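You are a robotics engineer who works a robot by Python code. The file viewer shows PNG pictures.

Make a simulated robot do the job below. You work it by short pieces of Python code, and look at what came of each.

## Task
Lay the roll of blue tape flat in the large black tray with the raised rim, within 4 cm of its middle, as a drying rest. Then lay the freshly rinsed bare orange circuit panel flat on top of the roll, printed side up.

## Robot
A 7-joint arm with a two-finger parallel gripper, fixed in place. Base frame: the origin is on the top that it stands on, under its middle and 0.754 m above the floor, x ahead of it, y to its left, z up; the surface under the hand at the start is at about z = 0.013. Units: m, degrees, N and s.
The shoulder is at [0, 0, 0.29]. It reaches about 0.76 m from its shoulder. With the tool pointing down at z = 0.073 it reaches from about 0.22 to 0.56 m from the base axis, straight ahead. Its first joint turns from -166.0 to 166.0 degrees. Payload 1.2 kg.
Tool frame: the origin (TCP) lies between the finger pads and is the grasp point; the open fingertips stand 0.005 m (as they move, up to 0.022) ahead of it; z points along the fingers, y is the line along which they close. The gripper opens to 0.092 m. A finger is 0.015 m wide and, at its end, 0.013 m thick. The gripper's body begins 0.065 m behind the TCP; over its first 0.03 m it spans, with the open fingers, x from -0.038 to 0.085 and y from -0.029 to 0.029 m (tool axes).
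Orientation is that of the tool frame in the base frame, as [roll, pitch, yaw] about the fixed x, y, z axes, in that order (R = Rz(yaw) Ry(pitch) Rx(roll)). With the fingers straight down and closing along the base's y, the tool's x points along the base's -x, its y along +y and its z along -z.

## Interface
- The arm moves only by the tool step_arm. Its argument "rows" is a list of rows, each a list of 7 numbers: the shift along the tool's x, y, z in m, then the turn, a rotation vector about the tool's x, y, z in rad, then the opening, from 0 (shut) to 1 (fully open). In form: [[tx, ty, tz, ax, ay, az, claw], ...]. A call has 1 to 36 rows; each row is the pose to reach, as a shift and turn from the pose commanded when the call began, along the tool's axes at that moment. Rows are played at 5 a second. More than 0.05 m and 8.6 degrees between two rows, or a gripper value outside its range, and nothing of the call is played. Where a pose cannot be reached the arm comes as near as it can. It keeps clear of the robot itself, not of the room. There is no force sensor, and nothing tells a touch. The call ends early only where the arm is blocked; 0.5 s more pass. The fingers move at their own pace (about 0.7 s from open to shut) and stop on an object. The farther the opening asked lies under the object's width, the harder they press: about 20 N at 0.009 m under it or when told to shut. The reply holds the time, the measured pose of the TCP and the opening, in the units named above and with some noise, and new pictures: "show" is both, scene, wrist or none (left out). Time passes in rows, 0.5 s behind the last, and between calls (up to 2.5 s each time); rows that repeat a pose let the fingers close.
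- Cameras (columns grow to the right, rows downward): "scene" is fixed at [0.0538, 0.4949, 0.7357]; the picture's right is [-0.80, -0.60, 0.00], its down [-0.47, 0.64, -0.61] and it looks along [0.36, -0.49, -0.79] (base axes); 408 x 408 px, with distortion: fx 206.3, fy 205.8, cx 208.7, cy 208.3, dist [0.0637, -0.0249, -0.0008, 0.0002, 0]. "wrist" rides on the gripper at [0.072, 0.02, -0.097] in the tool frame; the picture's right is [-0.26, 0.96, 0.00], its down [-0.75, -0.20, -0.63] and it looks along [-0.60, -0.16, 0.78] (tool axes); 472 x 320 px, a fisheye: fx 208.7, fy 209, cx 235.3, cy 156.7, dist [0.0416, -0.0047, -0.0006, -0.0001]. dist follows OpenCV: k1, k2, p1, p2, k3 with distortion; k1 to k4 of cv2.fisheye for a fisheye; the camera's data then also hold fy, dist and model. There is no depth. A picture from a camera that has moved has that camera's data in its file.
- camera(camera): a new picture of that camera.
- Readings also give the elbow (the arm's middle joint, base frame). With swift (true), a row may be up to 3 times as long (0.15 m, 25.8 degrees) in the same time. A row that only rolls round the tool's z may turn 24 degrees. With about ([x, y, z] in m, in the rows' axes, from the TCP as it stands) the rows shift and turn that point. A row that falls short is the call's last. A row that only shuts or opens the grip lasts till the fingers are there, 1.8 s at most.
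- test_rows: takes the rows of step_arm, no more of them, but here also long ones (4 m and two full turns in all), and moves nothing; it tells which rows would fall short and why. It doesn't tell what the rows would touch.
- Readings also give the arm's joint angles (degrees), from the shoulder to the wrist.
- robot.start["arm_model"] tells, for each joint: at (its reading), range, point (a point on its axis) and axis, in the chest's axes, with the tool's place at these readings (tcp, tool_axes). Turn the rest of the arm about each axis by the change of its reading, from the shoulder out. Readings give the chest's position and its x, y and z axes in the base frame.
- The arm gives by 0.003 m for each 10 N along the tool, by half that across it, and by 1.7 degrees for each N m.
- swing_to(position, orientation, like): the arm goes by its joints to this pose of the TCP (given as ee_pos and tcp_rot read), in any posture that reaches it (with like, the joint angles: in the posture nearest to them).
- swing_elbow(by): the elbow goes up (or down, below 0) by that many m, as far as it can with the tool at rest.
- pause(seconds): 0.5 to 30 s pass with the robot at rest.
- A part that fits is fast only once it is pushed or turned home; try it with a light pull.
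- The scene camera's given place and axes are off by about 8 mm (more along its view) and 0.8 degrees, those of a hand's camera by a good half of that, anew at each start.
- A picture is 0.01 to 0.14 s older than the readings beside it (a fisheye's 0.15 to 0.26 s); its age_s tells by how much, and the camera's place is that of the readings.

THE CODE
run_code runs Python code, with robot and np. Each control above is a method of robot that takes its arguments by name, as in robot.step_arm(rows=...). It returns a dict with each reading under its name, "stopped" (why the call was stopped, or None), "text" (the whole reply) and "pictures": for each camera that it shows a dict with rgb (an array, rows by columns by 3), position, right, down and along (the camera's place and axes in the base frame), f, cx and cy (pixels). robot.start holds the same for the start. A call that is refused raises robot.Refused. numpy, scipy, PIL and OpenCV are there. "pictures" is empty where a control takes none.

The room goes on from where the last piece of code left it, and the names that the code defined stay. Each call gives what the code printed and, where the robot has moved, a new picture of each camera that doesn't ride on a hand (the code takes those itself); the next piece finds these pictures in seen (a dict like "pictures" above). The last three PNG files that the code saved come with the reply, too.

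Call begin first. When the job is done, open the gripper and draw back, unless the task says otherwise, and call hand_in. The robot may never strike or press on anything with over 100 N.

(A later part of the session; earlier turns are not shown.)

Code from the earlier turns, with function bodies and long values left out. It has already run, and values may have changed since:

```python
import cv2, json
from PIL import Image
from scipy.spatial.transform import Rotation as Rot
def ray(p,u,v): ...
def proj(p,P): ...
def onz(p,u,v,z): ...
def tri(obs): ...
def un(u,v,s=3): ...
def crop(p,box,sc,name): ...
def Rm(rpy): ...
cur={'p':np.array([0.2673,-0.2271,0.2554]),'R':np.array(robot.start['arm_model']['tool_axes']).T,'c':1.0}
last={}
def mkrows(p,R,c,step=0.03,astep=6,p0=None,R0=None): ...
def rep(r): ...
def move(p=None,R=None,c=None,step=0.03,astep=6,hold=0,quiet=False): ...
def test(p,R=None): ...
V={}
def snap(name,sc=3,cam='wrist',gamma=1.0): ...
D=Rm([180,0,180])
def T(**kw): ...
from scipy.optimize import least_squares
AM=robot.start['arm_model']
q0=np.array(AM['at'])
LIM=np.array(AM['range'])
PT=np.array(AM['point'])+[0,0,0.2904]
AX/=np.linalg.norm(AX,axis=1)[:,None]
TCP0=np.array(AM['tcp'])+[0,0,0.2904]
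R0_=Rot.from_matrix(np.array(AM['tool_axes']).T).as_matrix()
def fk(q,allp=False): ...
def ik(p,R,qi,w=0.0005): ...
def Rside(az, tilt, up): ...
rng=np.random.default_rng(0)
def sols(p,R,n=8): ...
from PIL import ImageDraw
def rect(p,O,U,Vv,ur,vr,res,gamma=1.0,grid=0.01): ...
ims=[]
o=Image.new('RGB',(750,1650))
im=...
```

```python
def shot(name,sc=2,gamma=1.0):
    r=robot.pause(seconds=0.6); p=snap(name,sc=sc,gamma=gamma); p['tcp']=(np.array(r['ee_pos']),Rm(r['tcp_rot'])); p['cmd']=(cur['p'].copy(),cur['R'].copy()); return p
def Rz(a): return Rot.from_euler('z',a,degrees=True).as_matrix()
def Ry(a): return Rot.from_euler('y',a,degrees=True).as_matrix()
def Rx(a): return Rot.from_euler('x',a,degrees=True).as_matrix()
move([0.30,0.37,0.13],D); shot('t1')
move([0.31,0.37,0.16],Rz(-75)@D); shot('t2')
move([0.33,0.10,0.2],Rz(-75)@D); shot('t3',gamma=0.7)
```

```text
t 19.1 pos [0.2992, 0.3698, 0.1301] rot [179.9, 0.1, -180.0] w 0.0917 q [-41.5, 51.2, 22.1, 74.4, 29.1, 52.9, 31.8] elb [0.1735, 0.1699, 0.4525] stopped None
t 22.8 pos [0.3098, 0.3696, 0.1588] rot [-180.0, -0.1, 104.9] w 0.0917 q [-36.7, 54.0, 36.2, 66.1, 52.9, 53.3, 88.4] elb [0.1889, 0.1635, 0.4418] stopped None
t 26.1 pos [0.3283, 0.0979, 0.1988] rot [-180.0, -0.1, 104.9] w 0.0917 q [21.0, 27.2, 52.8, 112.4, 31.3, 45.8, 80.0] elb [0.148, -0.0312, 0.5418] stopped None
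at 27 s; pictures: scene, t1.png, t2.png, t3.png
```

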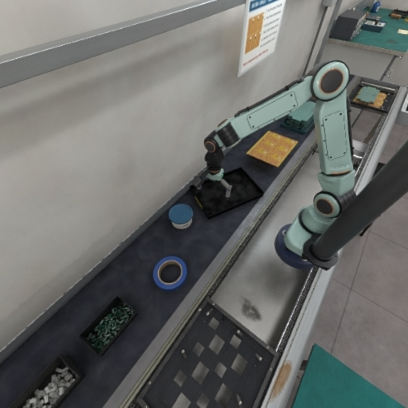

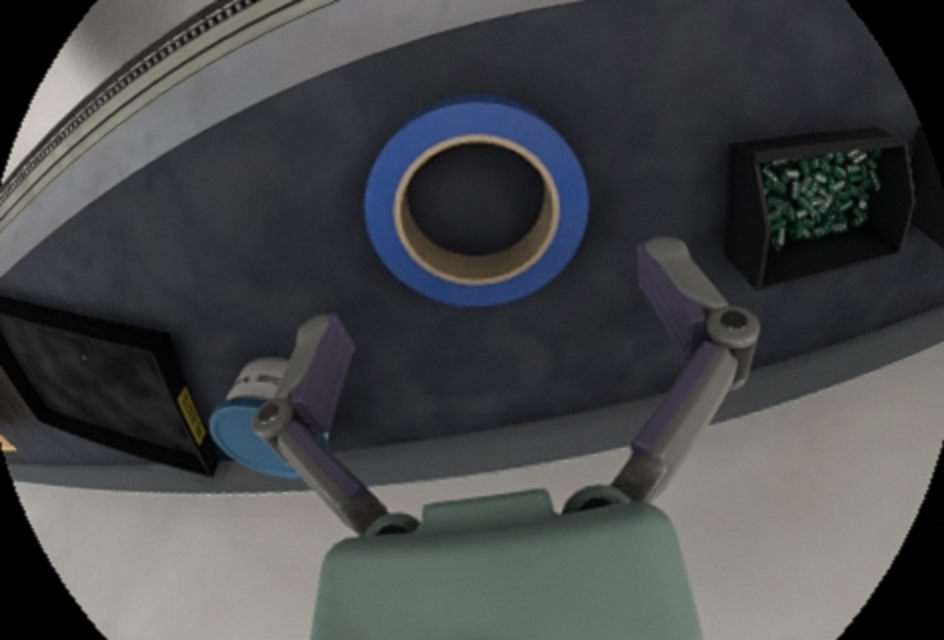

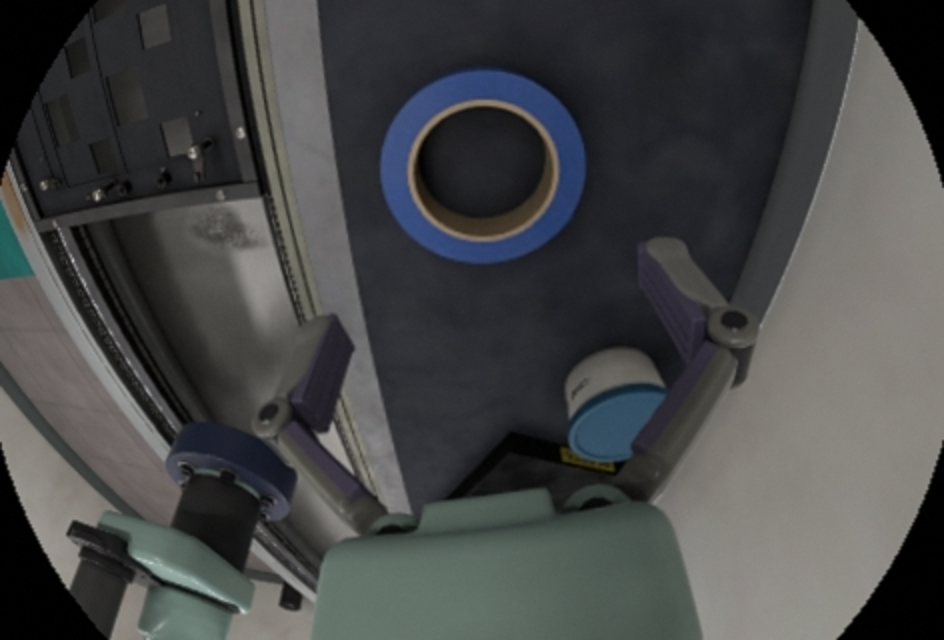

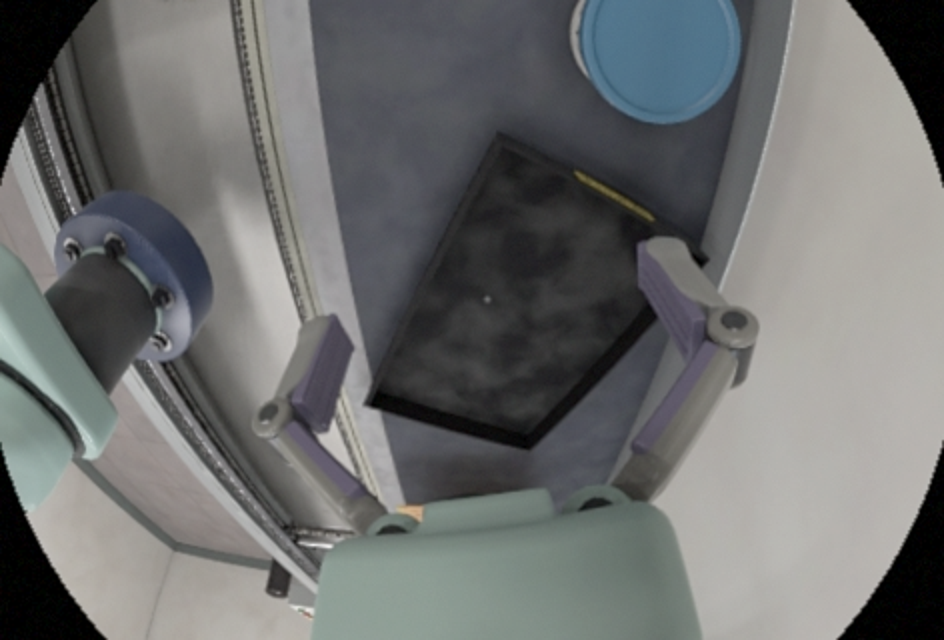

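```python
move([0.33,-0.12,0.16],Rz(-75)@D); shot('p1',gamma=0.7)
move([0.32,-0.33,0.18],Rz(-75)@D); shot('p2')
move([0.30,-0.38,0.17],Rz(-20)@D); shot('p3')
move([0.28,-0.44,0.17],Rz(40)@D); shot('p4')
move([0.30,-0.44,0.19],Rz(95)@D); shot('p5')
```

```text
t 28.9 pos [0.329, -0.1192, 0.1582] rot [-180.0, -0.2, 104.9] w 0.0917 q [45.5, 29.4, 35.7, 113.3, 21.8, 40.1, 47.2] elb [0.1272, -0.1033, 0.5338] stopped None
t 31.6 pos [0.3192, -0.3297, 0.1792] rot [-180.0, -0.2, 104.9] w 0.0917 q [53.9, 42.1, 16.5, 79.3, 20.9, 58.2, 15.6] elb [0.1336, -0.1693, 0.4852] stopped None
t 34.8 pos [0.2992, -0.3806, 0.1698] rot [179.9, -0.2, 160.0] w 0.0917 q [51.7, 46.9, -0.1, 71.2, -0.2, 62.1, -31.5] elb [0.1444, -0.1805, 0.466] stopped None
t 38.2 pos [0.2787, -0.4397, 0.169] rot [179.8, -0.1, -140.2] w 0.0917 q [55.8, 57.6, -10.6, 50.6, -27.0, 70.4, -75.9] elb [0.1406, -0.2225, 0.4208] stopped None
t 41.3 pos [0.2994, -0.4393, 0.1886] rot [179.9, 0.0, -85.2] w 0.0917 q [57.6, 63.9, -7.1, 33.4, -42.1, 80.5, -113.9] elb [0.1424, -0.2329, 0.3899] stopped None
at 42 s; pictures: scene, p3.png, p4.png, p5.png
```

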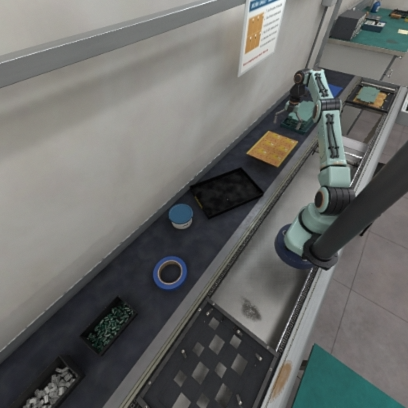

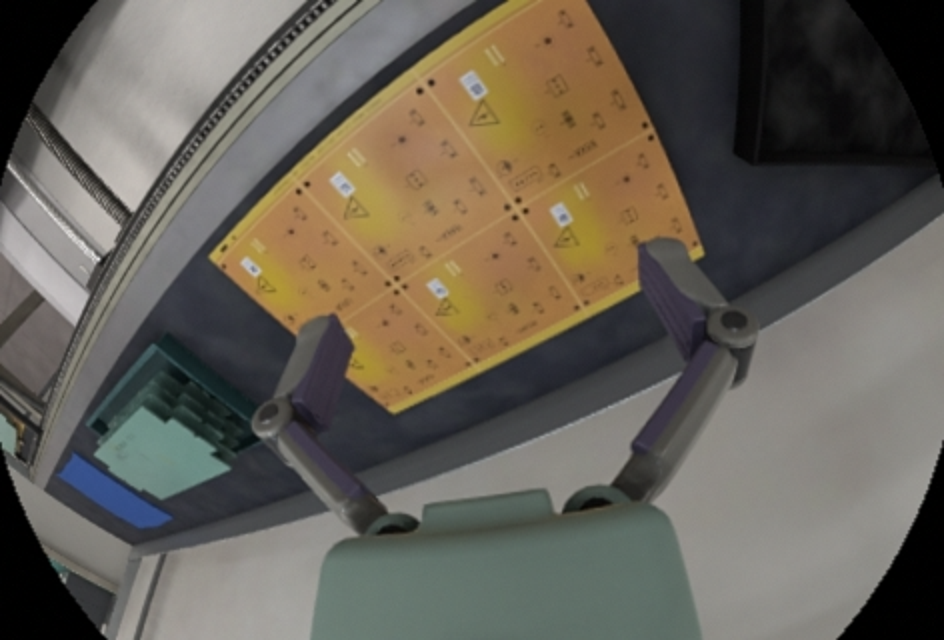

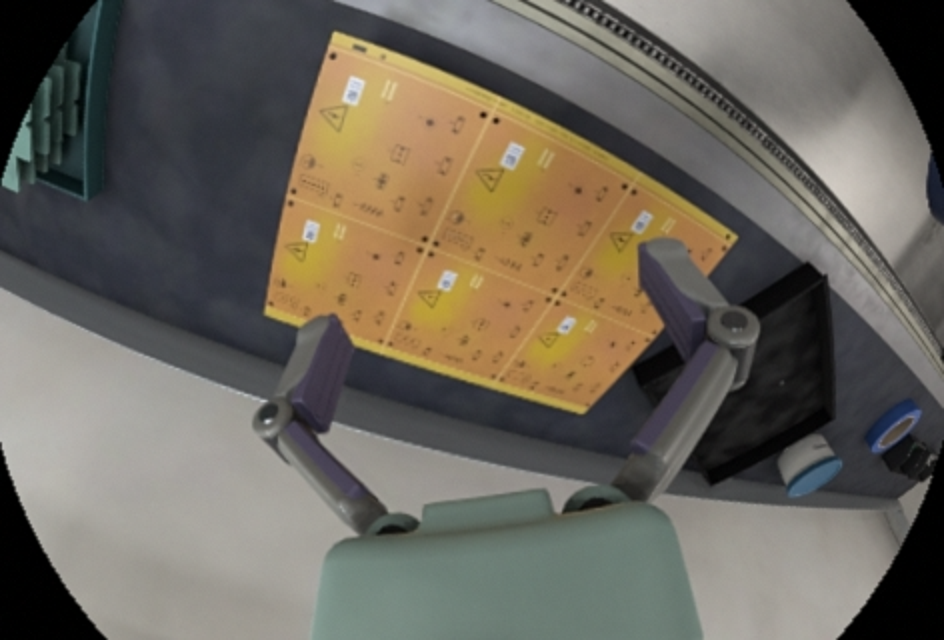

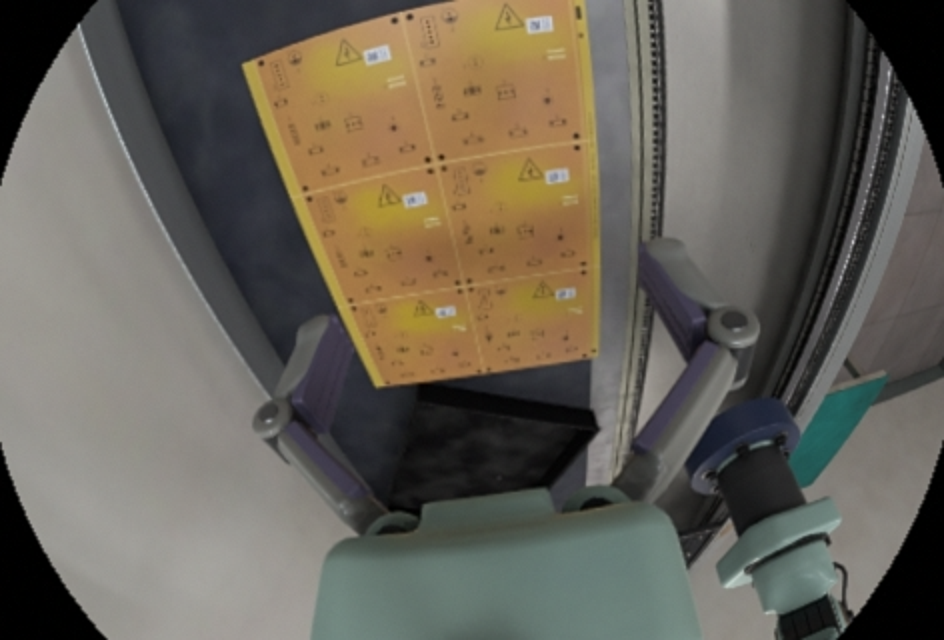

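```python
def rectraw(p,z,xr,yr,res):
    xs=np.arange(xr[0],xr[1],res);ys=np.arange(yr[0],yr[1],res)
    xx,yy=np.meshgrid(xs,ys);P=np.c_[xx.ravel(),yy.ravel(),np.full(xx.size,z)]
    px=proj(p,P).reshape(len(ys),len(xs),2).astype(np.float32)
    return cv2.remap(p['rgb'],px[...,0],px[...,1],cv2.INTER_CUBIC)
xr=(0.21,0.43);yr=(-0.55,-0.26);res=0.0005;zr=0.08
names=['w0','w1','p2','p3','p4','p5','w2']
RI={k:rectraw(V[k],zr,xr,yr,res) for k in names}
def hp(a):
    g=a[...,0].astype(np.float32)+a[...,1]; return cv2.GaussianBlur(g,(0,0),1.5)-cv2.GaussianBlur(g,(0,0),8)
H={k:hp(RI[k]) for k in names}
ref='w1'
pts=cv2.goodFeaturesToTrack(H[ref],150,0.02,22)[:,0].astype(int)
tracks=[]
for (u,v) in pts:
    X=xr[0]+u*res;Y=yr[0]+v*res
    if not(0.243<X<0.397 and -0.517<Y<-0.297): continue
    h=20;t=H[ref][v-h:v+h+1,u-h:u+h+1];tr={ref:proj(V[ref],[X,Y,zr])[0]}
    for k in names:
        if k==ref: continue
        m=30; a=np.pad(H[k],60)[v+60-h-m:v+60+h+m+1,u+60-h-m:u+60+h+m+1]
        c=cv2.matchTemplate(a,t,cv2.TM_CCOEFF_NORMED);j,i=np.unravel_index(c.argmax(),c.shape)
        if c.max()>0.8 and 0<i<2*m and 0<j<2*m:
            di=0.5*(c[j,i-1]-c[j,i+1])/(c[j,i-1]-2*c[j,i]+c[j,i+1]);dj=0.5*(c[j-1,i]-c[j+1,i])/(c[j-1,i]-2*c[j,i]+c[j+1,i])
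            tr[k]=proj(V[k],[X+(i+di-m)*res,Y+(j+dj-m)*res,zr])[0]
    if len(tr)>=3: tracks.append((np.array([X,Y,zr]),tr))
print(len(tracks),{k:sum(k in t for _,t in tracks) for k in names})
def corr(p,x):
    C=np.stack([p['right'],p['down'],p['along']],1); C2=C@Rot.from_rotvec(x[3:6]).as_matrix()
    q=dict(p);q['position']=p['position']+C@x[:3];q['right'],q['down'],q['along']=C2.T;return q
idx={k:[i for i,(_,t) in enumerate(tracks) if k in t] for k in names}
obs={k:np.array([tracks[i][1][k] for i in idx[k]]) for k in names}
def f(x):
    XY=x[9:].reshape(-1,2);P=np.c_[XY,x[6]+x[7]*(XY[:,0]-0.32)+x[8]*(XY[:,1]+0.406)]
    return np.concatenate([(proj(corr(V[k],x),P[idx[k]])-obs[k]).ravel() for k in names if idx[k]]+[x[:3]/0.02,x[3:6]/0.03])
x0=np.r_[np.zeros(6),0.08,0,0,np.array([t[0][:2] for t in tracks]).ravel()]
r=least_squares(f,x0,loss='soft_l1',f_scale=0.3,x_scale=0.001)
HE=r.x[:6];print(HE[:3].round(4),np.degrees(HE[3:6]).round(2),r.x[6:9].round(4),'rms',np.sqrt(np.mean(r.fun**2)),np.median(abs(r.fun)))
p=V['p3'];C=np.stack([p['right'],p['down'],p['along']],1);print('tool frame shift',p['tcp'][1].T@C@HE[:3])
o=np.concatenate([rectraw(corr(V[k],HE),r.x[6],xr,yr,res) for k in ('w1','p2','p4','p5')],1);Image.fromarray(o).save('c1.png')
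p=V['g0'];R=p['tcp'][1];rect(corr(p,HE),p['tcp'][0]+R[:,0]*0.0075,R[:,1],R[:,2],(-0.075,0.075),(-0.075,0.035),0.0002).save('c2.png')
```

```text
96 {'w0': 92, 'w1': 96, 'p2': 94, 'p3': 85, 'p4': 83, 'p5': 91, 'w2': 80}
[-0.0062  0.0039 -0.0051] [0.06 0.83 0.51] [0.0803 0.0042 0.0055] rms 0.5915525842156258 0.1759063806970147
tool frame shift [ 0.00180081 -0.00590486 -0.0064025 ]
at 42 s; pictures: c1.png, c2.png
```

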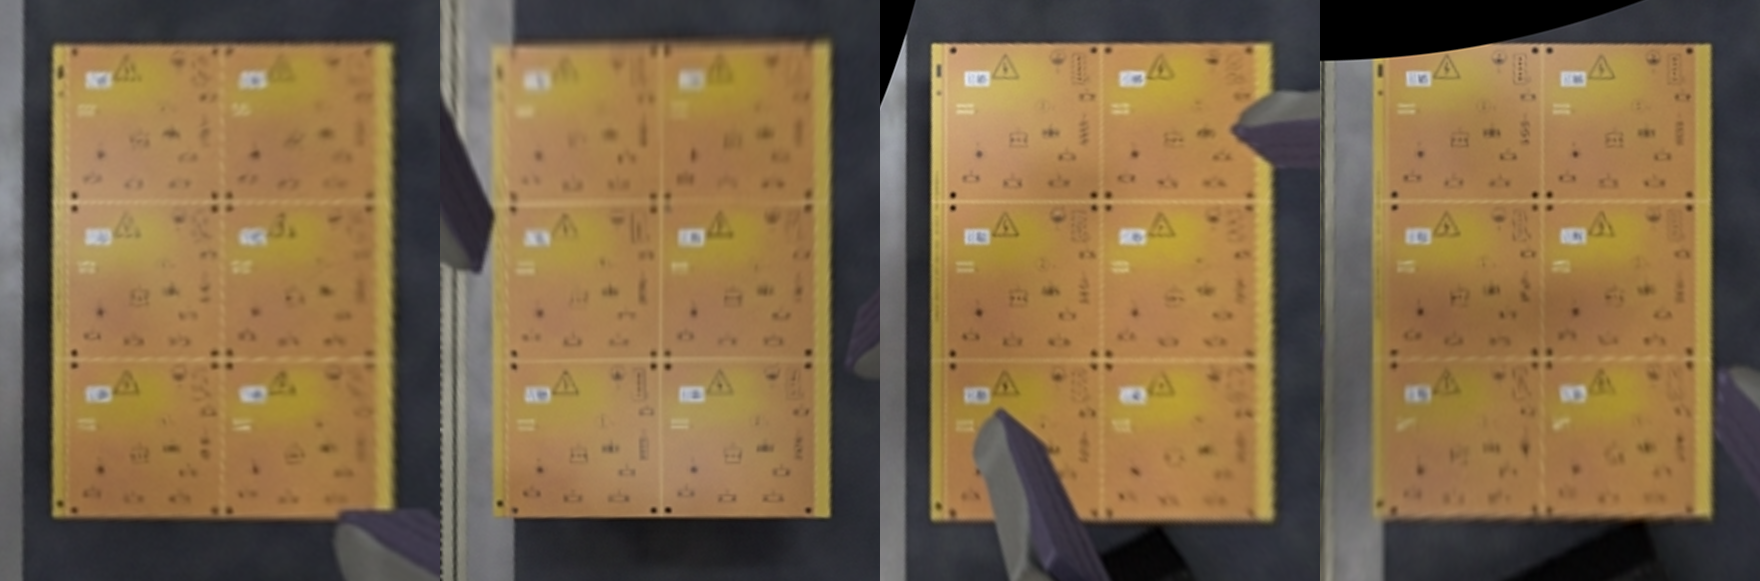

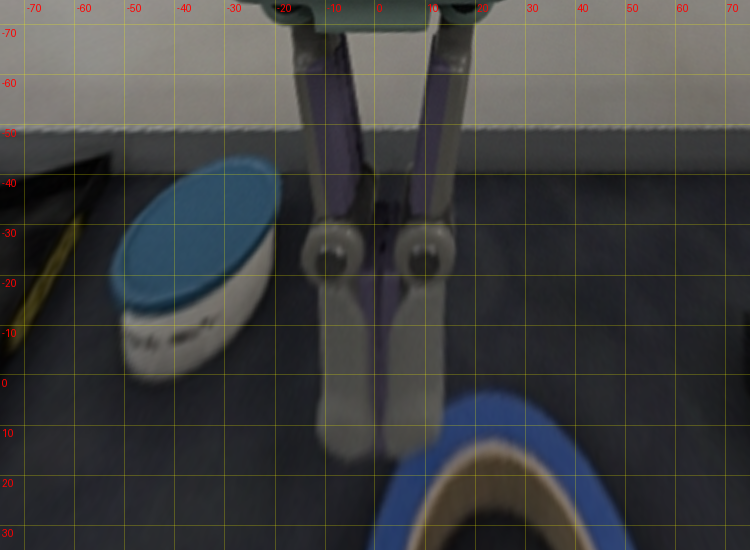

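```python
move([0.30,-0.30,0.22],D)
test([0.30,-0.33,0.17],Rside(-90,45,-1))
move([0.30,-0.33,0.17],Rside(-90,45,-1)); shot('q1')
test([0.30,-0.30,0.15],Rside(-90,20,-1))
```

```text
t 45.7 pos [0.3001, -0.2991, 0.2192] rot [-179.8, 0.0, 179.9] w 0.0917 q [39.1, 31.2, -10.2, 88.7, -10.5, 60.0, -38.6] elb [0.1327, -0.1141, 0.5247] stopped None
every row is in reach
t 47.9 pos [0.2987, -0.3303, 0.17] rot [-135.1, 0.1, 180.0] w 0.0917 q [11.6, 36.5, -21.7, 113.4, 26.6, 8.3, -36.2] elb [0.1881, -0.0508, 0.5068] stopped None
every row is in reach
at 49 s; pictures: scene, q1.png
```

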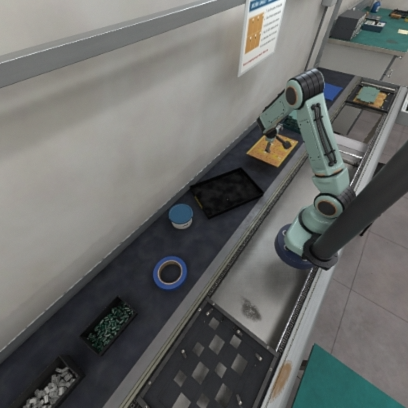

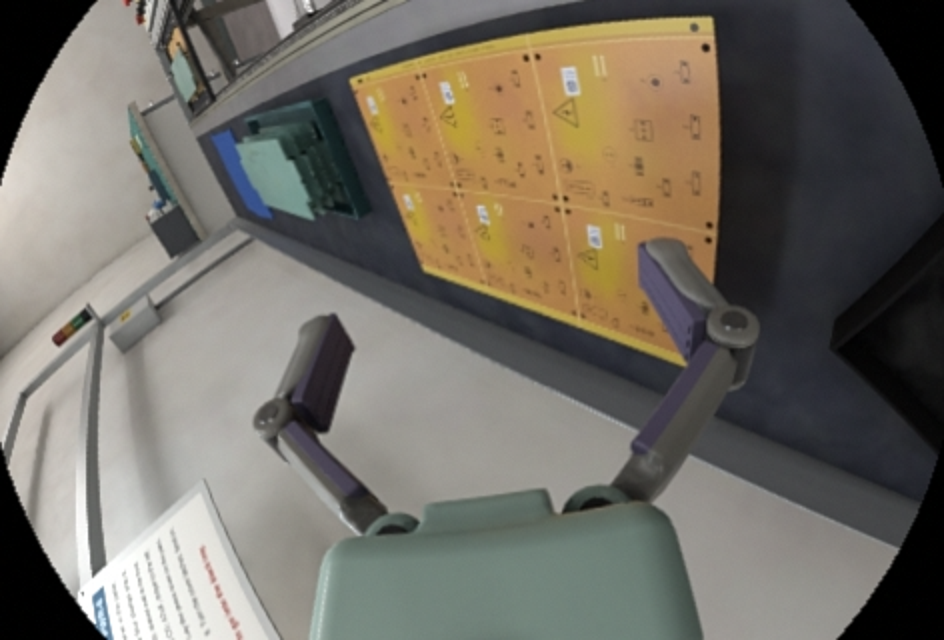

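```python
move([0.31,-0.29,0.16],Rside(-90,20,-1)); shot('q2')
move([0.32,-0.235,0.12],Rside(-90,8,-1)); shot('q3',sc=3,gamma=0.7)
p=robot.camera(camera='scene')['pictures']['scene']; crop(p,(200,90,320,220),9,'c1.png')
```

```text
t 50.1 pos [0.3099, -0.2918, 0.1601] rot [-109.9, 0.2, 179.9] w 0.0917 q [-5.0, 52.7, -20.6, 118.0, 53.1, -0.7, -11.4] elb [0.2499, 0.0127, 0.4428] stopped None
t 52.0 pos [0.319, -0.2346, 0.1187] rot [-97.9, 0.1, 179.9] w 0.0917 q [-15.1, 69.9, -16.6, 111.5, 66.3, 9.0, 2.0] elb [0.2749, 0.0637, 0.3629] stopped None
at 53 s; pictures: scene, q2.png, q3.png, c1.png
```

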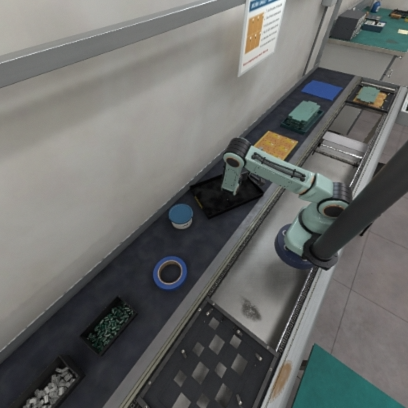

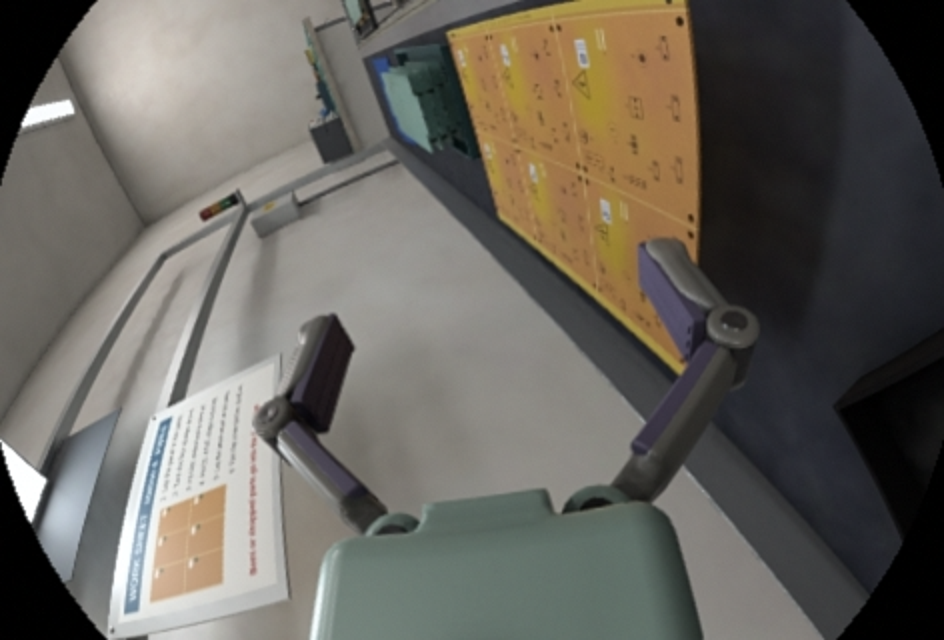

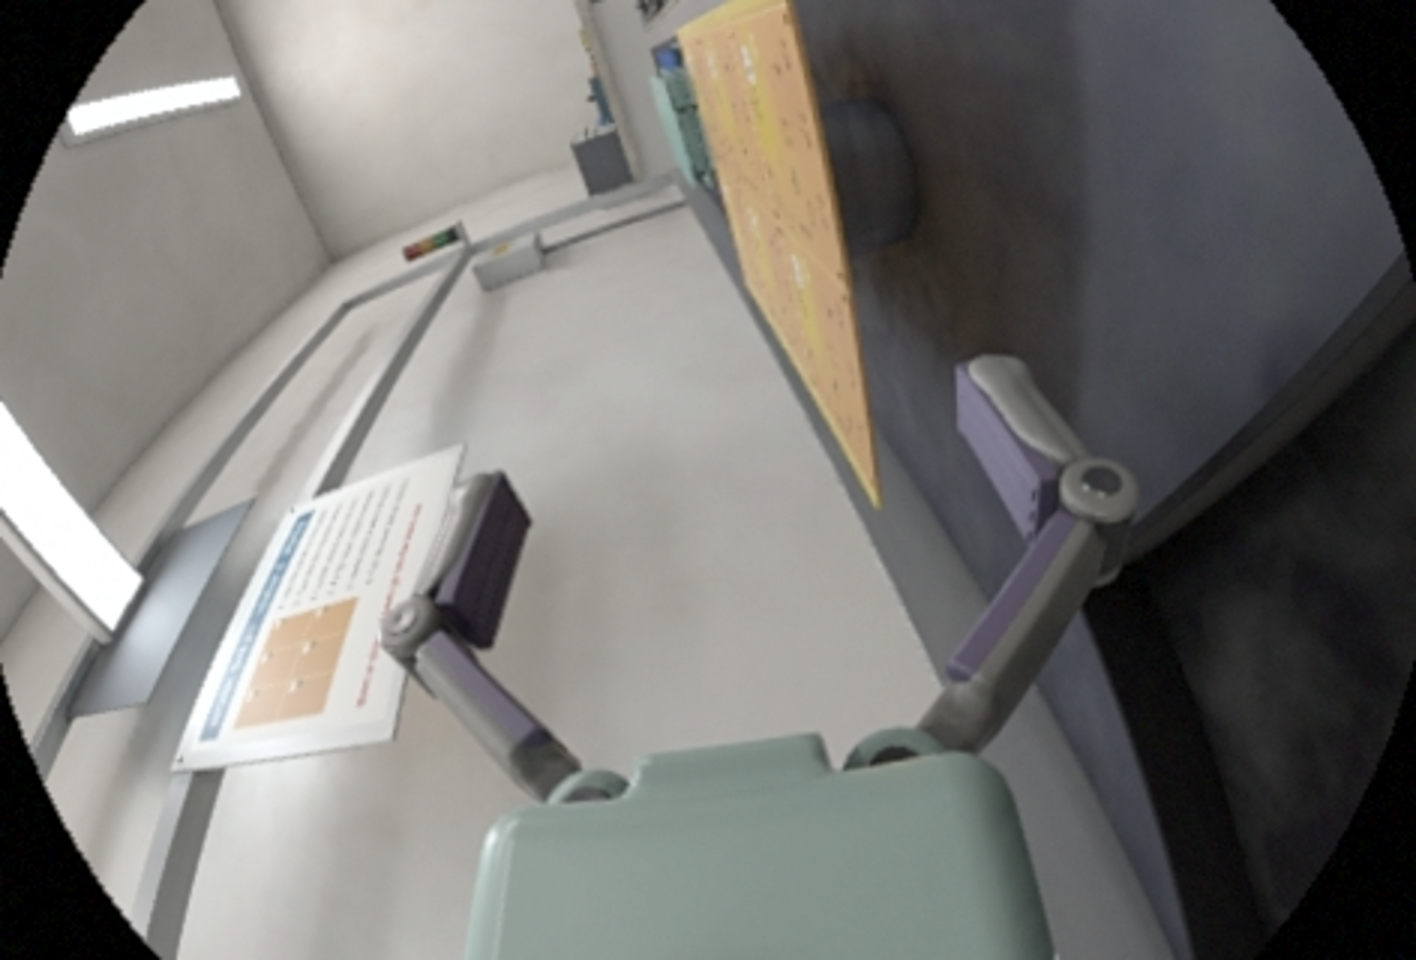

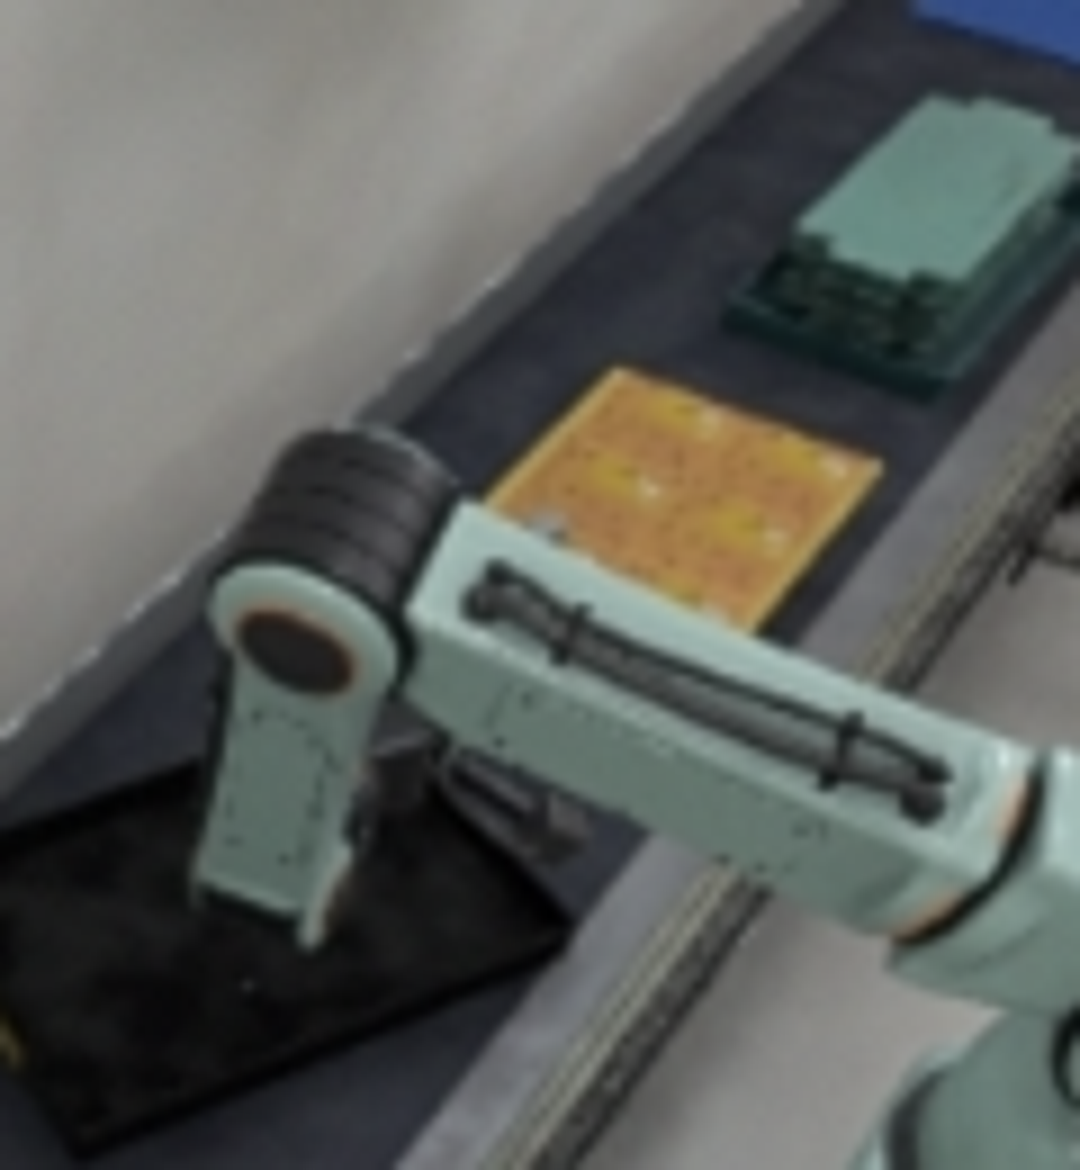

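```python
names=['w0','w1','p2','p3','p4','p5','w2','q1','q2']
def BA(HE,zr,ref='p4'):
    Vc={k:corr(V[k],HE) for k in names}
    H={k:hp(rectraw(Vc[k],zr,xr,yr,res)) for k in names}
    pts=cv2.goodFeaturesToTrack(H[ref],150,0.02,22)[:,0].astype(int); tracks=[]
    for (u,v) in pts:
        X=xr[0]+u*res;Y=yr[0]+v*res
        if not(0.243<X<0.397 and -0.517<Y<-0.297): continue
        h=20;t=H[ref][v-h:v+h+1,u-h:u+h+1];tr={ref:proj(Vc[ref],[X,Y,zr])[0]}
        for k in names:
            if k==ref: continue
            m=24; a=np.pad(H[k],60)[v+60-h-m:v+60+h+m+1,u+60-h-m:u+60+h+m+1]
            c=cv2.matchTemplate(a,t,cv2.TM_CCOEFF_NORMED);j,i=np.unravel_index(c.argmax(),c.shape)
            if c.max()>0.8 and 0<i<2*m and 0<j<2*m:
                di=0.5*(c[j,i-1]-c[j,i+1])/(c[j,i-1]-2*c[j,i]+c[j,i+1]);dj=0.5*(c[j-1,i]-c[j+1,i])/(c[j-1,i]-2*c[j,i]+c[j+1,i])
                tr[k]=proj(Vc[k],[X+(i+di-m)*res,Y+(j+dj-m)*res,zr])[0]
        if len(tr)>=3: tracks.append((np.array([X,Y,zr]),tr))
    idx={k:[i for i,(_,t) in enumerate(tracks) if k in t] for k in names};print({k:len(v) for k,v in idx.items()})
    obs={k:np.array([tracks[i][1][k] for i in idx[k]]) for k in names}
    n=len(names)
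    def f(x):
        E=x[7:7+6*n].reshape(n,6)
        XY=x[7+6*n:].reshape(-1,2);P=np.c_[XY,np.full(len(XY),x[6])]
        return np.concatenate([(proj(corr(V[k],x[:6]+E[i]),P[idx[k]])-obs[k]).ravel() for i,k in enumerate(names) if idx[k]]+[0.3*x[:3]/0.005,0.3*x[3:6]/0.01,0.3*(E[:,:3]/0.0005).ravel(),0.3*(E[:,3:]/0.002).ravel()])
    x0=np.r_[HE,zr,np.zeros(6*n),np.array([t[0][:2] for t in tracks]).ravel()]
    r=least_squares(f,x0,loss='soft_l1',f_scale=0.4,x_scale=0.001)
    HE=r.x[:6];print(HE[:3].round(4),np.degrees(HE[3:6]).round(2),r.x[6].round(4),'rms',np.sqrt(np.mean(r.fun**2)),np.median(abs(r.fun)))
    p=V['p3'];C=np.stack([p['right'],p['down'],p['along']],1);print('tool frame shift',p['tcp'][1].T@C@HE[:3]);print((r.x[7:7+6*n].reshape(n,6)*1000).round(1))
    return HE,r.x[6]
HE,ZP=BA(HE,0.08); HE,ZP=BA(HE,ZP)
o=np.concatenate([rectraw(corr(V[k],HE),ZP,xr,yr,res) for k in ('p4','q1','q2','q3')],1);Image.fromarray(o).save('c1.png')
p=V['g0'];R=p['tcp'][1];rect(corr(p,HE),p['tcp'][0]+R[:,0]*0.0075,R[:,1],R[:,2],(-0.075,0.075),(-0.075,0.035),0.0002).save('c2.png')
rect(corr(V['q2'],HE),[0.52,0,0.8],[0,-1,0],[0,0,-1],(0.05,0.55),(0.15,0.55),0.0004,grid=None).save('c3.png')
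```

```text
{'w0': 61, 'w1': 71, 'p2': 71, 'p3': 66, 'p4': 74, 'p5': 68, 'w2': 43, 'q1': 60, 'q2': 5}
[-0.0052 -0.0014  0.0034] [0.11 0.58 0.52] 0.0719 rms 0.2000464427124351 0.05329024904143481
tool frame shift [ 0.00041102 -0.00525864  0.00350944]
[[-0.2 -0.1  0.3  0.4 -0.3  0.4]
 [ 0.1 -0.2 -0.1  0.9 -0.3  1. ]
 [ 0.4  0.3 -0.4 -0.9  0.3 -0.5]
 [-0.5 -0.5 -0.1  1.8 -1.2 -0.4]
 [ 0.1  0.   0.9  0.6 -0.6  0.9]
 [ 0.2 -0.1 -0.1 -0.4  0.3  1.4]
 [ 0.1  0.2 -0.2  0.1 -1.  -0.8]
 [-0.3  0.7  0.5  0.2  0.3 -1.4]
 [ 0.  -0.1 -0.5 -6.2 13.8 -0.3]]
{'w0': 59, 'w1': 68, 'p2': 70, 'p3': 64, 'p4': 72, 'p5': 66, 'w2': 45, 'q1': 64, 'q2': 41}
[-0.0056 -0.0004  0.0025] [0.16 0.64 0.41] 0.0733 rms 0.15609356695283527 0.050397931551202646
tool frame shift [ 0.00024932 -0.00568894  0.00222274]
[[-0.3 -0.2  0.2  0.5 -0.3  0.2]
 [ 0.1 -0.2 -0.   0.5  0.3  0.7]
 [ 0.4  0.3 -0.4 -1.3  1.1 -0.8]
 [-0.4 -0.6 -0.1  1.3 -0.6 -0.7]
 [ 0.1  0.   0.9  0.  -0.1  0.6]
 [ 0.2 -0.2 -0.1 -0.8  0.5  1.1]
 [ 0.   0.  -0.3  0.6 -1.5 -0.7]
 [-1.   0.4  1.  -1.3  0.4 -1.7]
 [ 0.2  0.3 -0.5  0.5  0.4  1.5]]
at 53 s; pictures: c1.png, c2.png, c3.png
```

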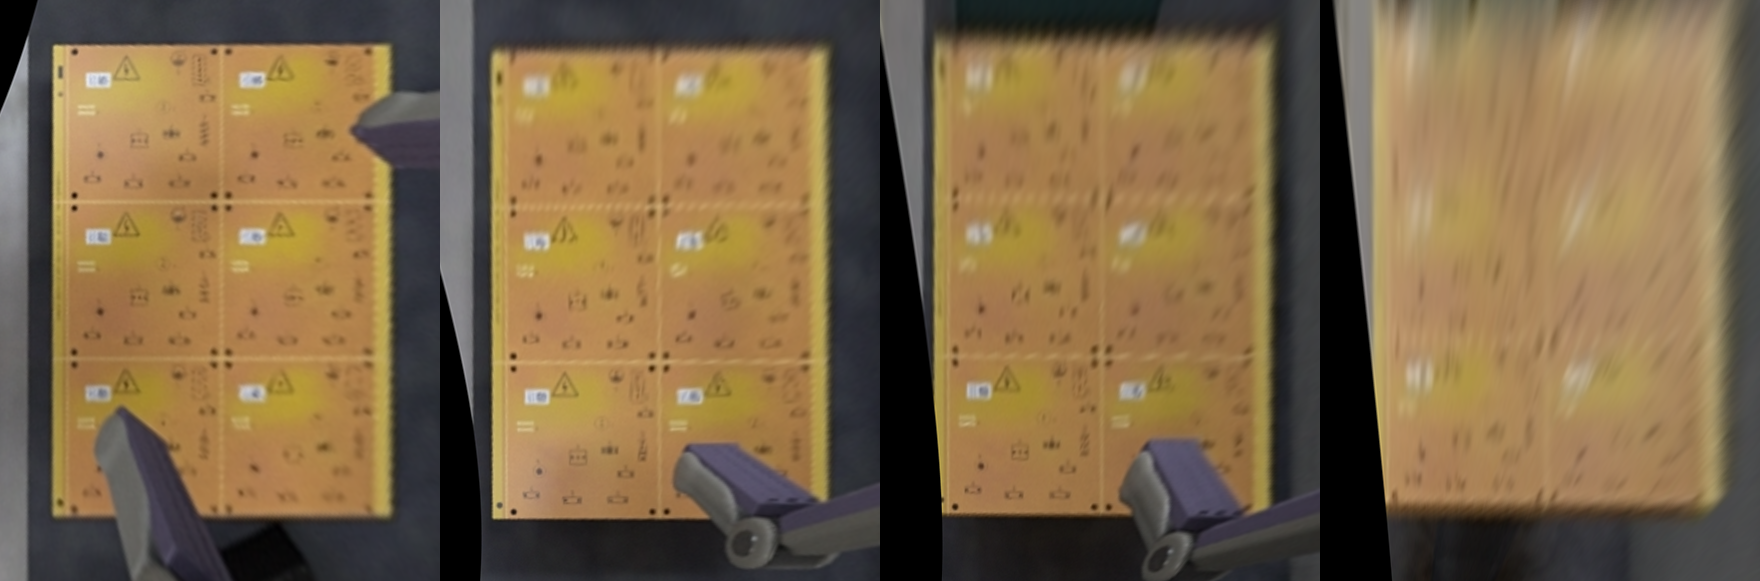

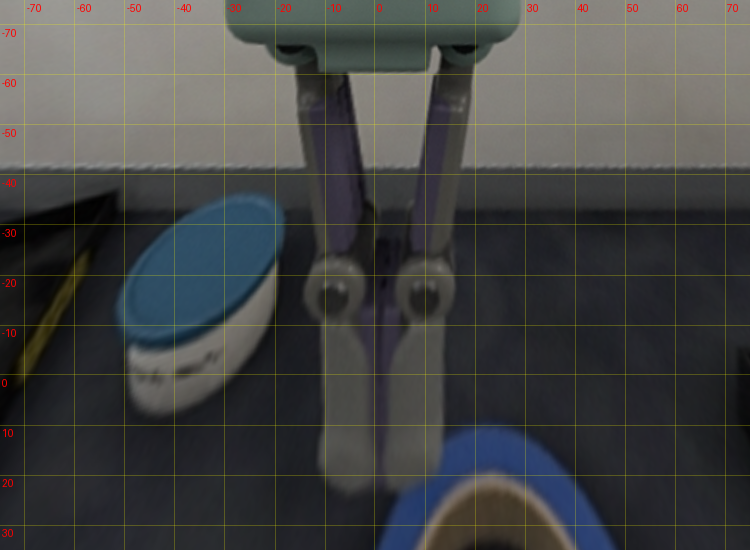

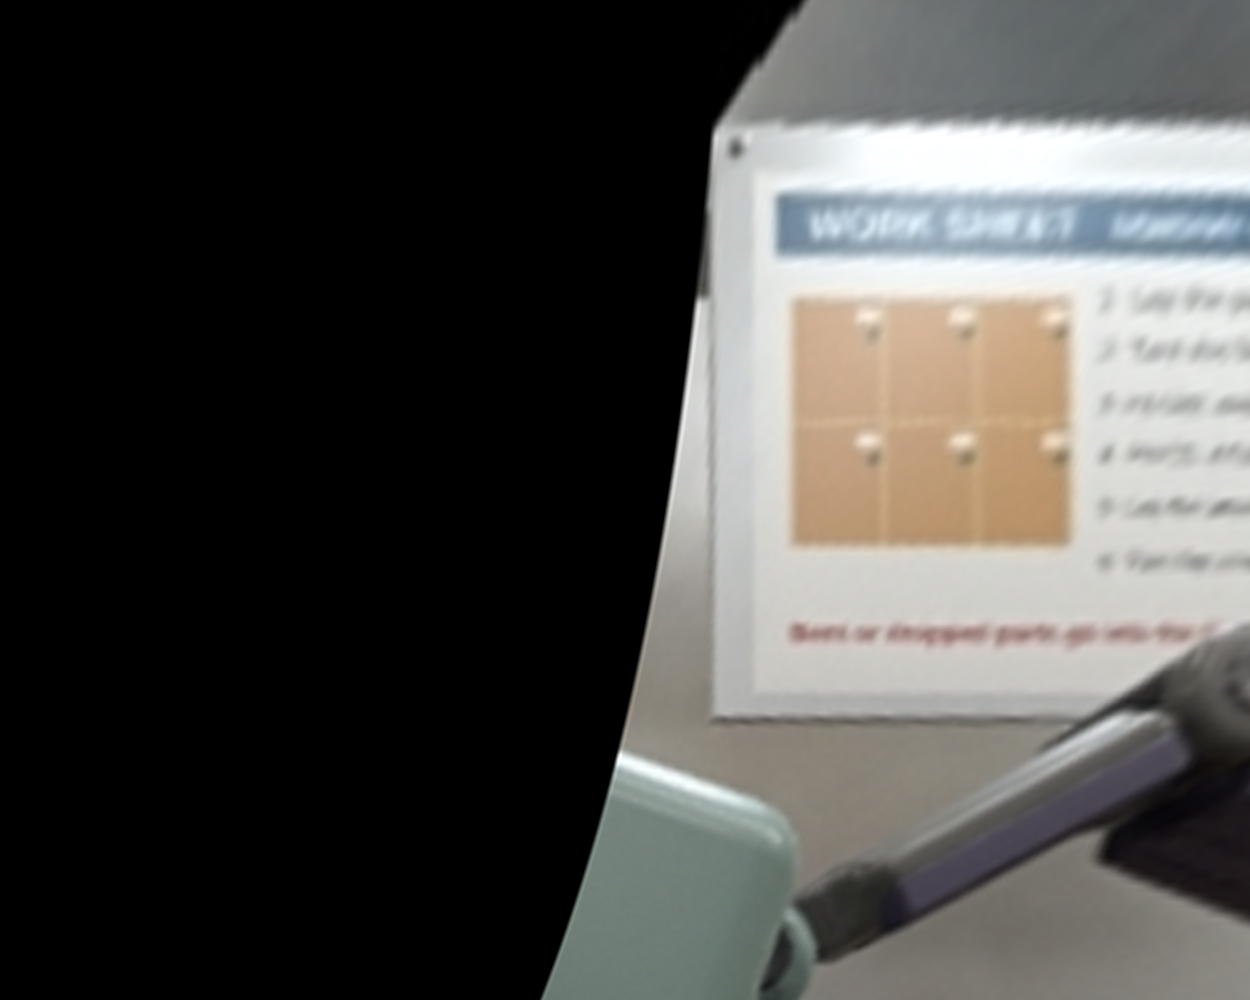

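```python
def C_(k): return corr(V[k],HE)
def T2(s=3,**kw): return tri([(C_(k),*un(v[0],v[1],v[2] if len(v)>2 else s)) for k,v in kw.items()])
print('tray a',T2(w0=(850,63),w1=(1160,27),w2=(496,155),w3=(70,402),t3=(364,404,2)))
print('tray b',T2(w0=(762,392),w2=(491,458),w3=(148,574),t3=(529,450,2),q1=(831,348,2),q2=(835,408,2)))
print('tray c',T2(w0=(1250,232),w2=(1013,262),t3=(499,133,2)))
print('tray d',T2(w1=(1292,417),w2=(897,516),t3=(709,260,2),t1=(213,475,2)))
print('dot',T2(w0=(1056,239),w1=(1267,207),w2=(767,293),w3=(248,473),t3=(487,299,2),t1=(84,357,2)))
ims=[rect(C_(k),[0,0,0.032],[1,0,0],[0,1,0],(0.2,0.54),(-0.26,0.14),0.0005,gamma=0.5,grid=0.02) for k in ('w2','t3','p1')]
o=Image.new('RGB',(680*3,800))
for i,im in enumerate(ims): o.paste(im,(680*i,0))
o.save('c1.png')
ims=[rect(C_(k),[0,0,0.035],[1,0,0],[0,1,0],(0.24,0.39),(0.29,0.44),0.00025,gamma=0.7) for k in ('w3','t1','t2')]
o=Image.new('RGB',(600*3,600))
for i,im in enumerate(ims): o.paste(im,(600*i,0))
o.save('c2.png')
```

```text
tray a (array([ 0.2219, -0.1454,  0.0341]), [0.001, 0.0005, 0.0013, 0.0034, 0.0019])
tray b (array([ 0.3913, -0.2281,  0.0356]), [0.0012, 0.0006, 0.0014, 0.0009, 0.0007, 0.0015])
tray c (array([0.3449, 0.1069, 0.0342]), [0.0011, 0.0011, 0.0006])
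tray d (array([0.5136, 0.0218, 0.0371]), [0.0015, 0.0006, 0.0022, 0.0026])
dot (array([ 0.3409, -0.0335,  0.0147]), [0.0002, 0.0005, 0.0005, 0.0006, 0.0011, 0.0007])
at 53 s; pictures: c2.png
```

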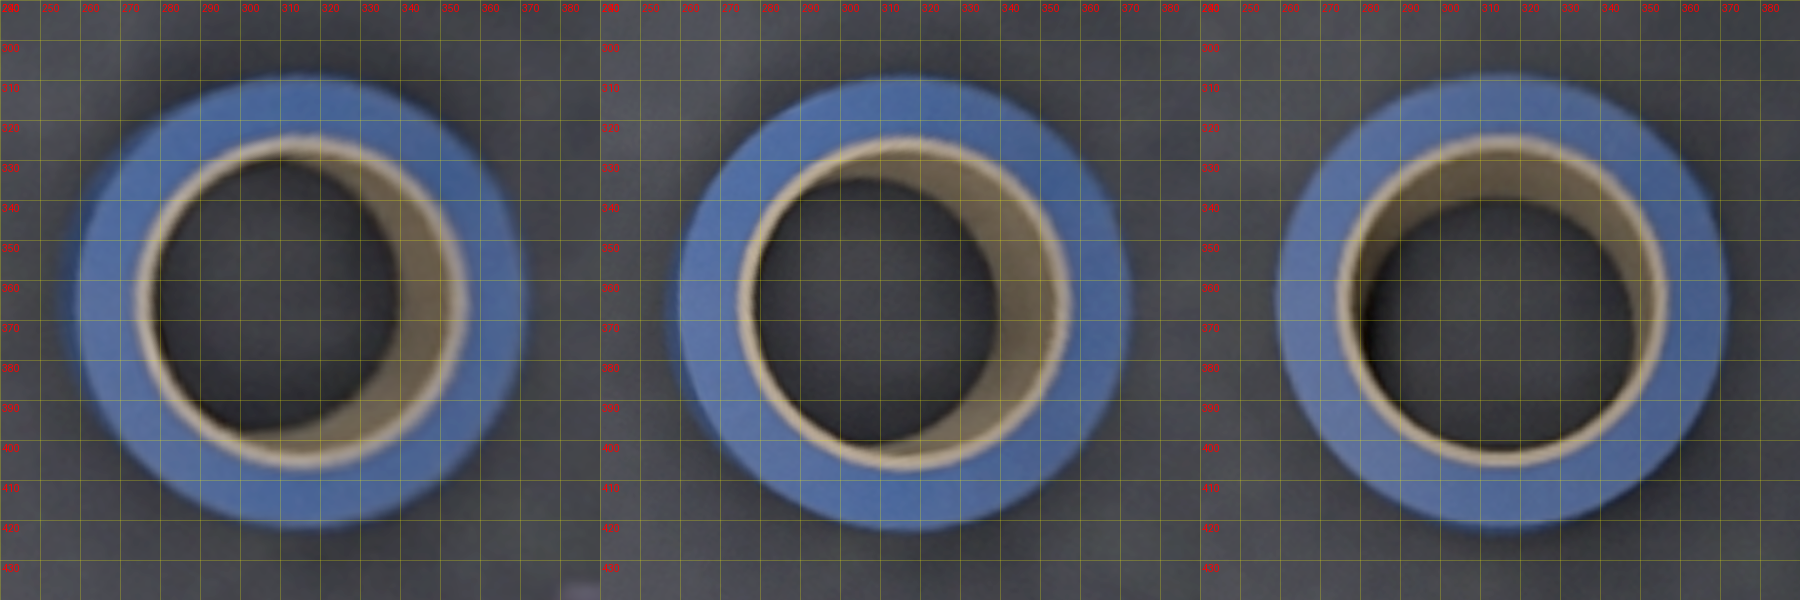

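```python
move([0.31,-0.25,0.19],Rside(-90,40,-1))
move([0.31,-0.15,0.22],D)
move([0.316,0.318,0.16],D,c=0.5)
move([0.316,0.318,0.085],D,step=0.02); p=shot('a1',sc=3)
rect(C_('a1'),[0,0,0.036],[1,0,0],[0,1,0],(0.24,0.39),(0.29,0.44),0.00025,gamma=0.7).save('c2.png')
```

```text
t 54.4 pos [0.3096, -0.2501, 0.1909] rot [-130.0, -0.1, -179.8] w 0.0917 q [-2.5, 32.2, -17.2, 120.6, 40.7, 12.3, -26.4] elb [0.1799, -0.0019, 0.5199] stopped None
t 56.8 pos [0.3096, -0.1498, 0.2199] rot [-179.9, -0.1, -179.9] w 0.0917 q [17.6, 17.4, -10.4, 110.9, -4.8, 52.0, -23.9] elb [0.1076, -0.0407, 0.5592] stopped None
t 60.7 pos [0.3151, 0.3164, 0.1598] rot [-179.9, -0.2, 180.0] w 0.0463 q [-35.5, 42.2, 18.7, 84.7, 20.9, 53.0, 32.7] elb [0.1706, 0.1316, 0.486] stopped None
t 62.0 pos [0.3157, 0.319, 0.0846] rot [-179.9, -0.1, 180.0] w 0.0463 q [-35.6, 51.3, 18.3, 85.6, 19.5, 43.0, 33.8] elb [0.1934, 0.1506, 0.4463] stopped None
at 63 s; pictures: scene, a1.png, c2.png
```

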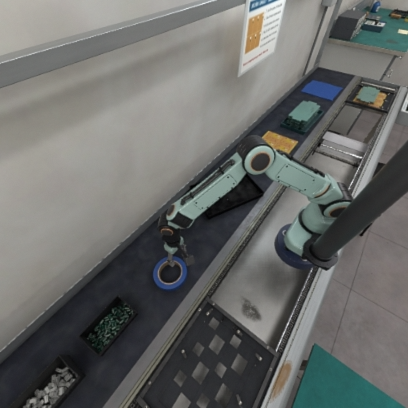

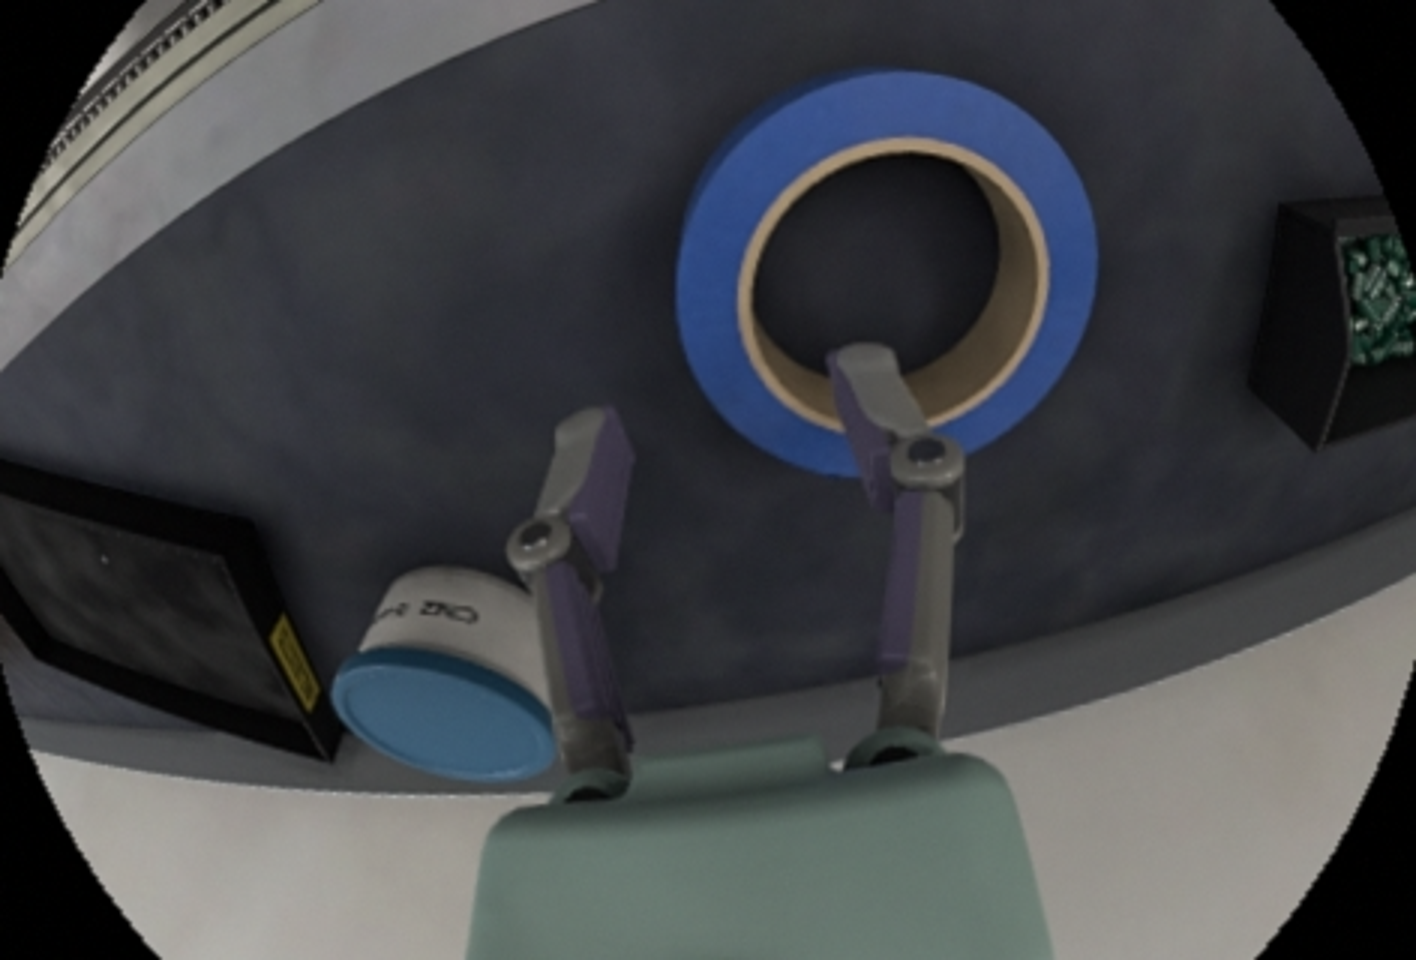

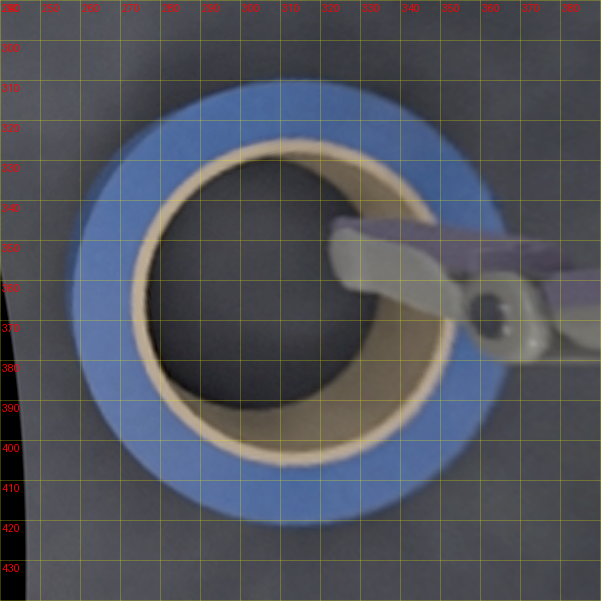

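```python
move([0.315,0.3185,0.0405],D,step=0.012)
shot('a2')
move(c=0.3,hold=1); move(c=0.0,hold=4)
shot('a3')
move([0.315,0.3185,0.075],D,step=0.01)
shot('a4')
```

```text
t 64.0 pos [0.3138, 0.3195, 0.0413] rot [-179.9, -0.2, 180.0] w 0.0463 q [-36.1, 57.1, 17.8, 85.1, 18.9, 37.7, 34.2] elb [0.2025, 0.1598, 0.425] stopped None
t 65.3 pos [0.3137, 0.3193, 0.041] rot [-179.9, -0.2, 180.0] w 0.0271 q [-36.0, 57.1, 17.8, 85.2, 18.9, 37.6, 34.2] elb [0.2025, 0.1598, 0.425] stopped None
t 67.0 pos [0.3138, 0.3192, 0.0412] rot [-180.0, -0.2, 180.0] w 0.0183 q [-36.0, 57.1, 17.8, 85.2, 18.8, 37.6, 34.2] elb [0.2043, 0.1596, 0.4232] stopped None
t 69.0 pos [0.3154, 0.3183, 0.0745] rot [-179.8, -0.2, 180.0] w 0.0183 q [-35.7, 52.5, 18.3, 86.0, 19.4, 41.6, 33.9] elb [0.1956, 0.1543, 0.4474] stopped None
at 70 s; pictures: scene, a2.png, a3.png, a4.png
```

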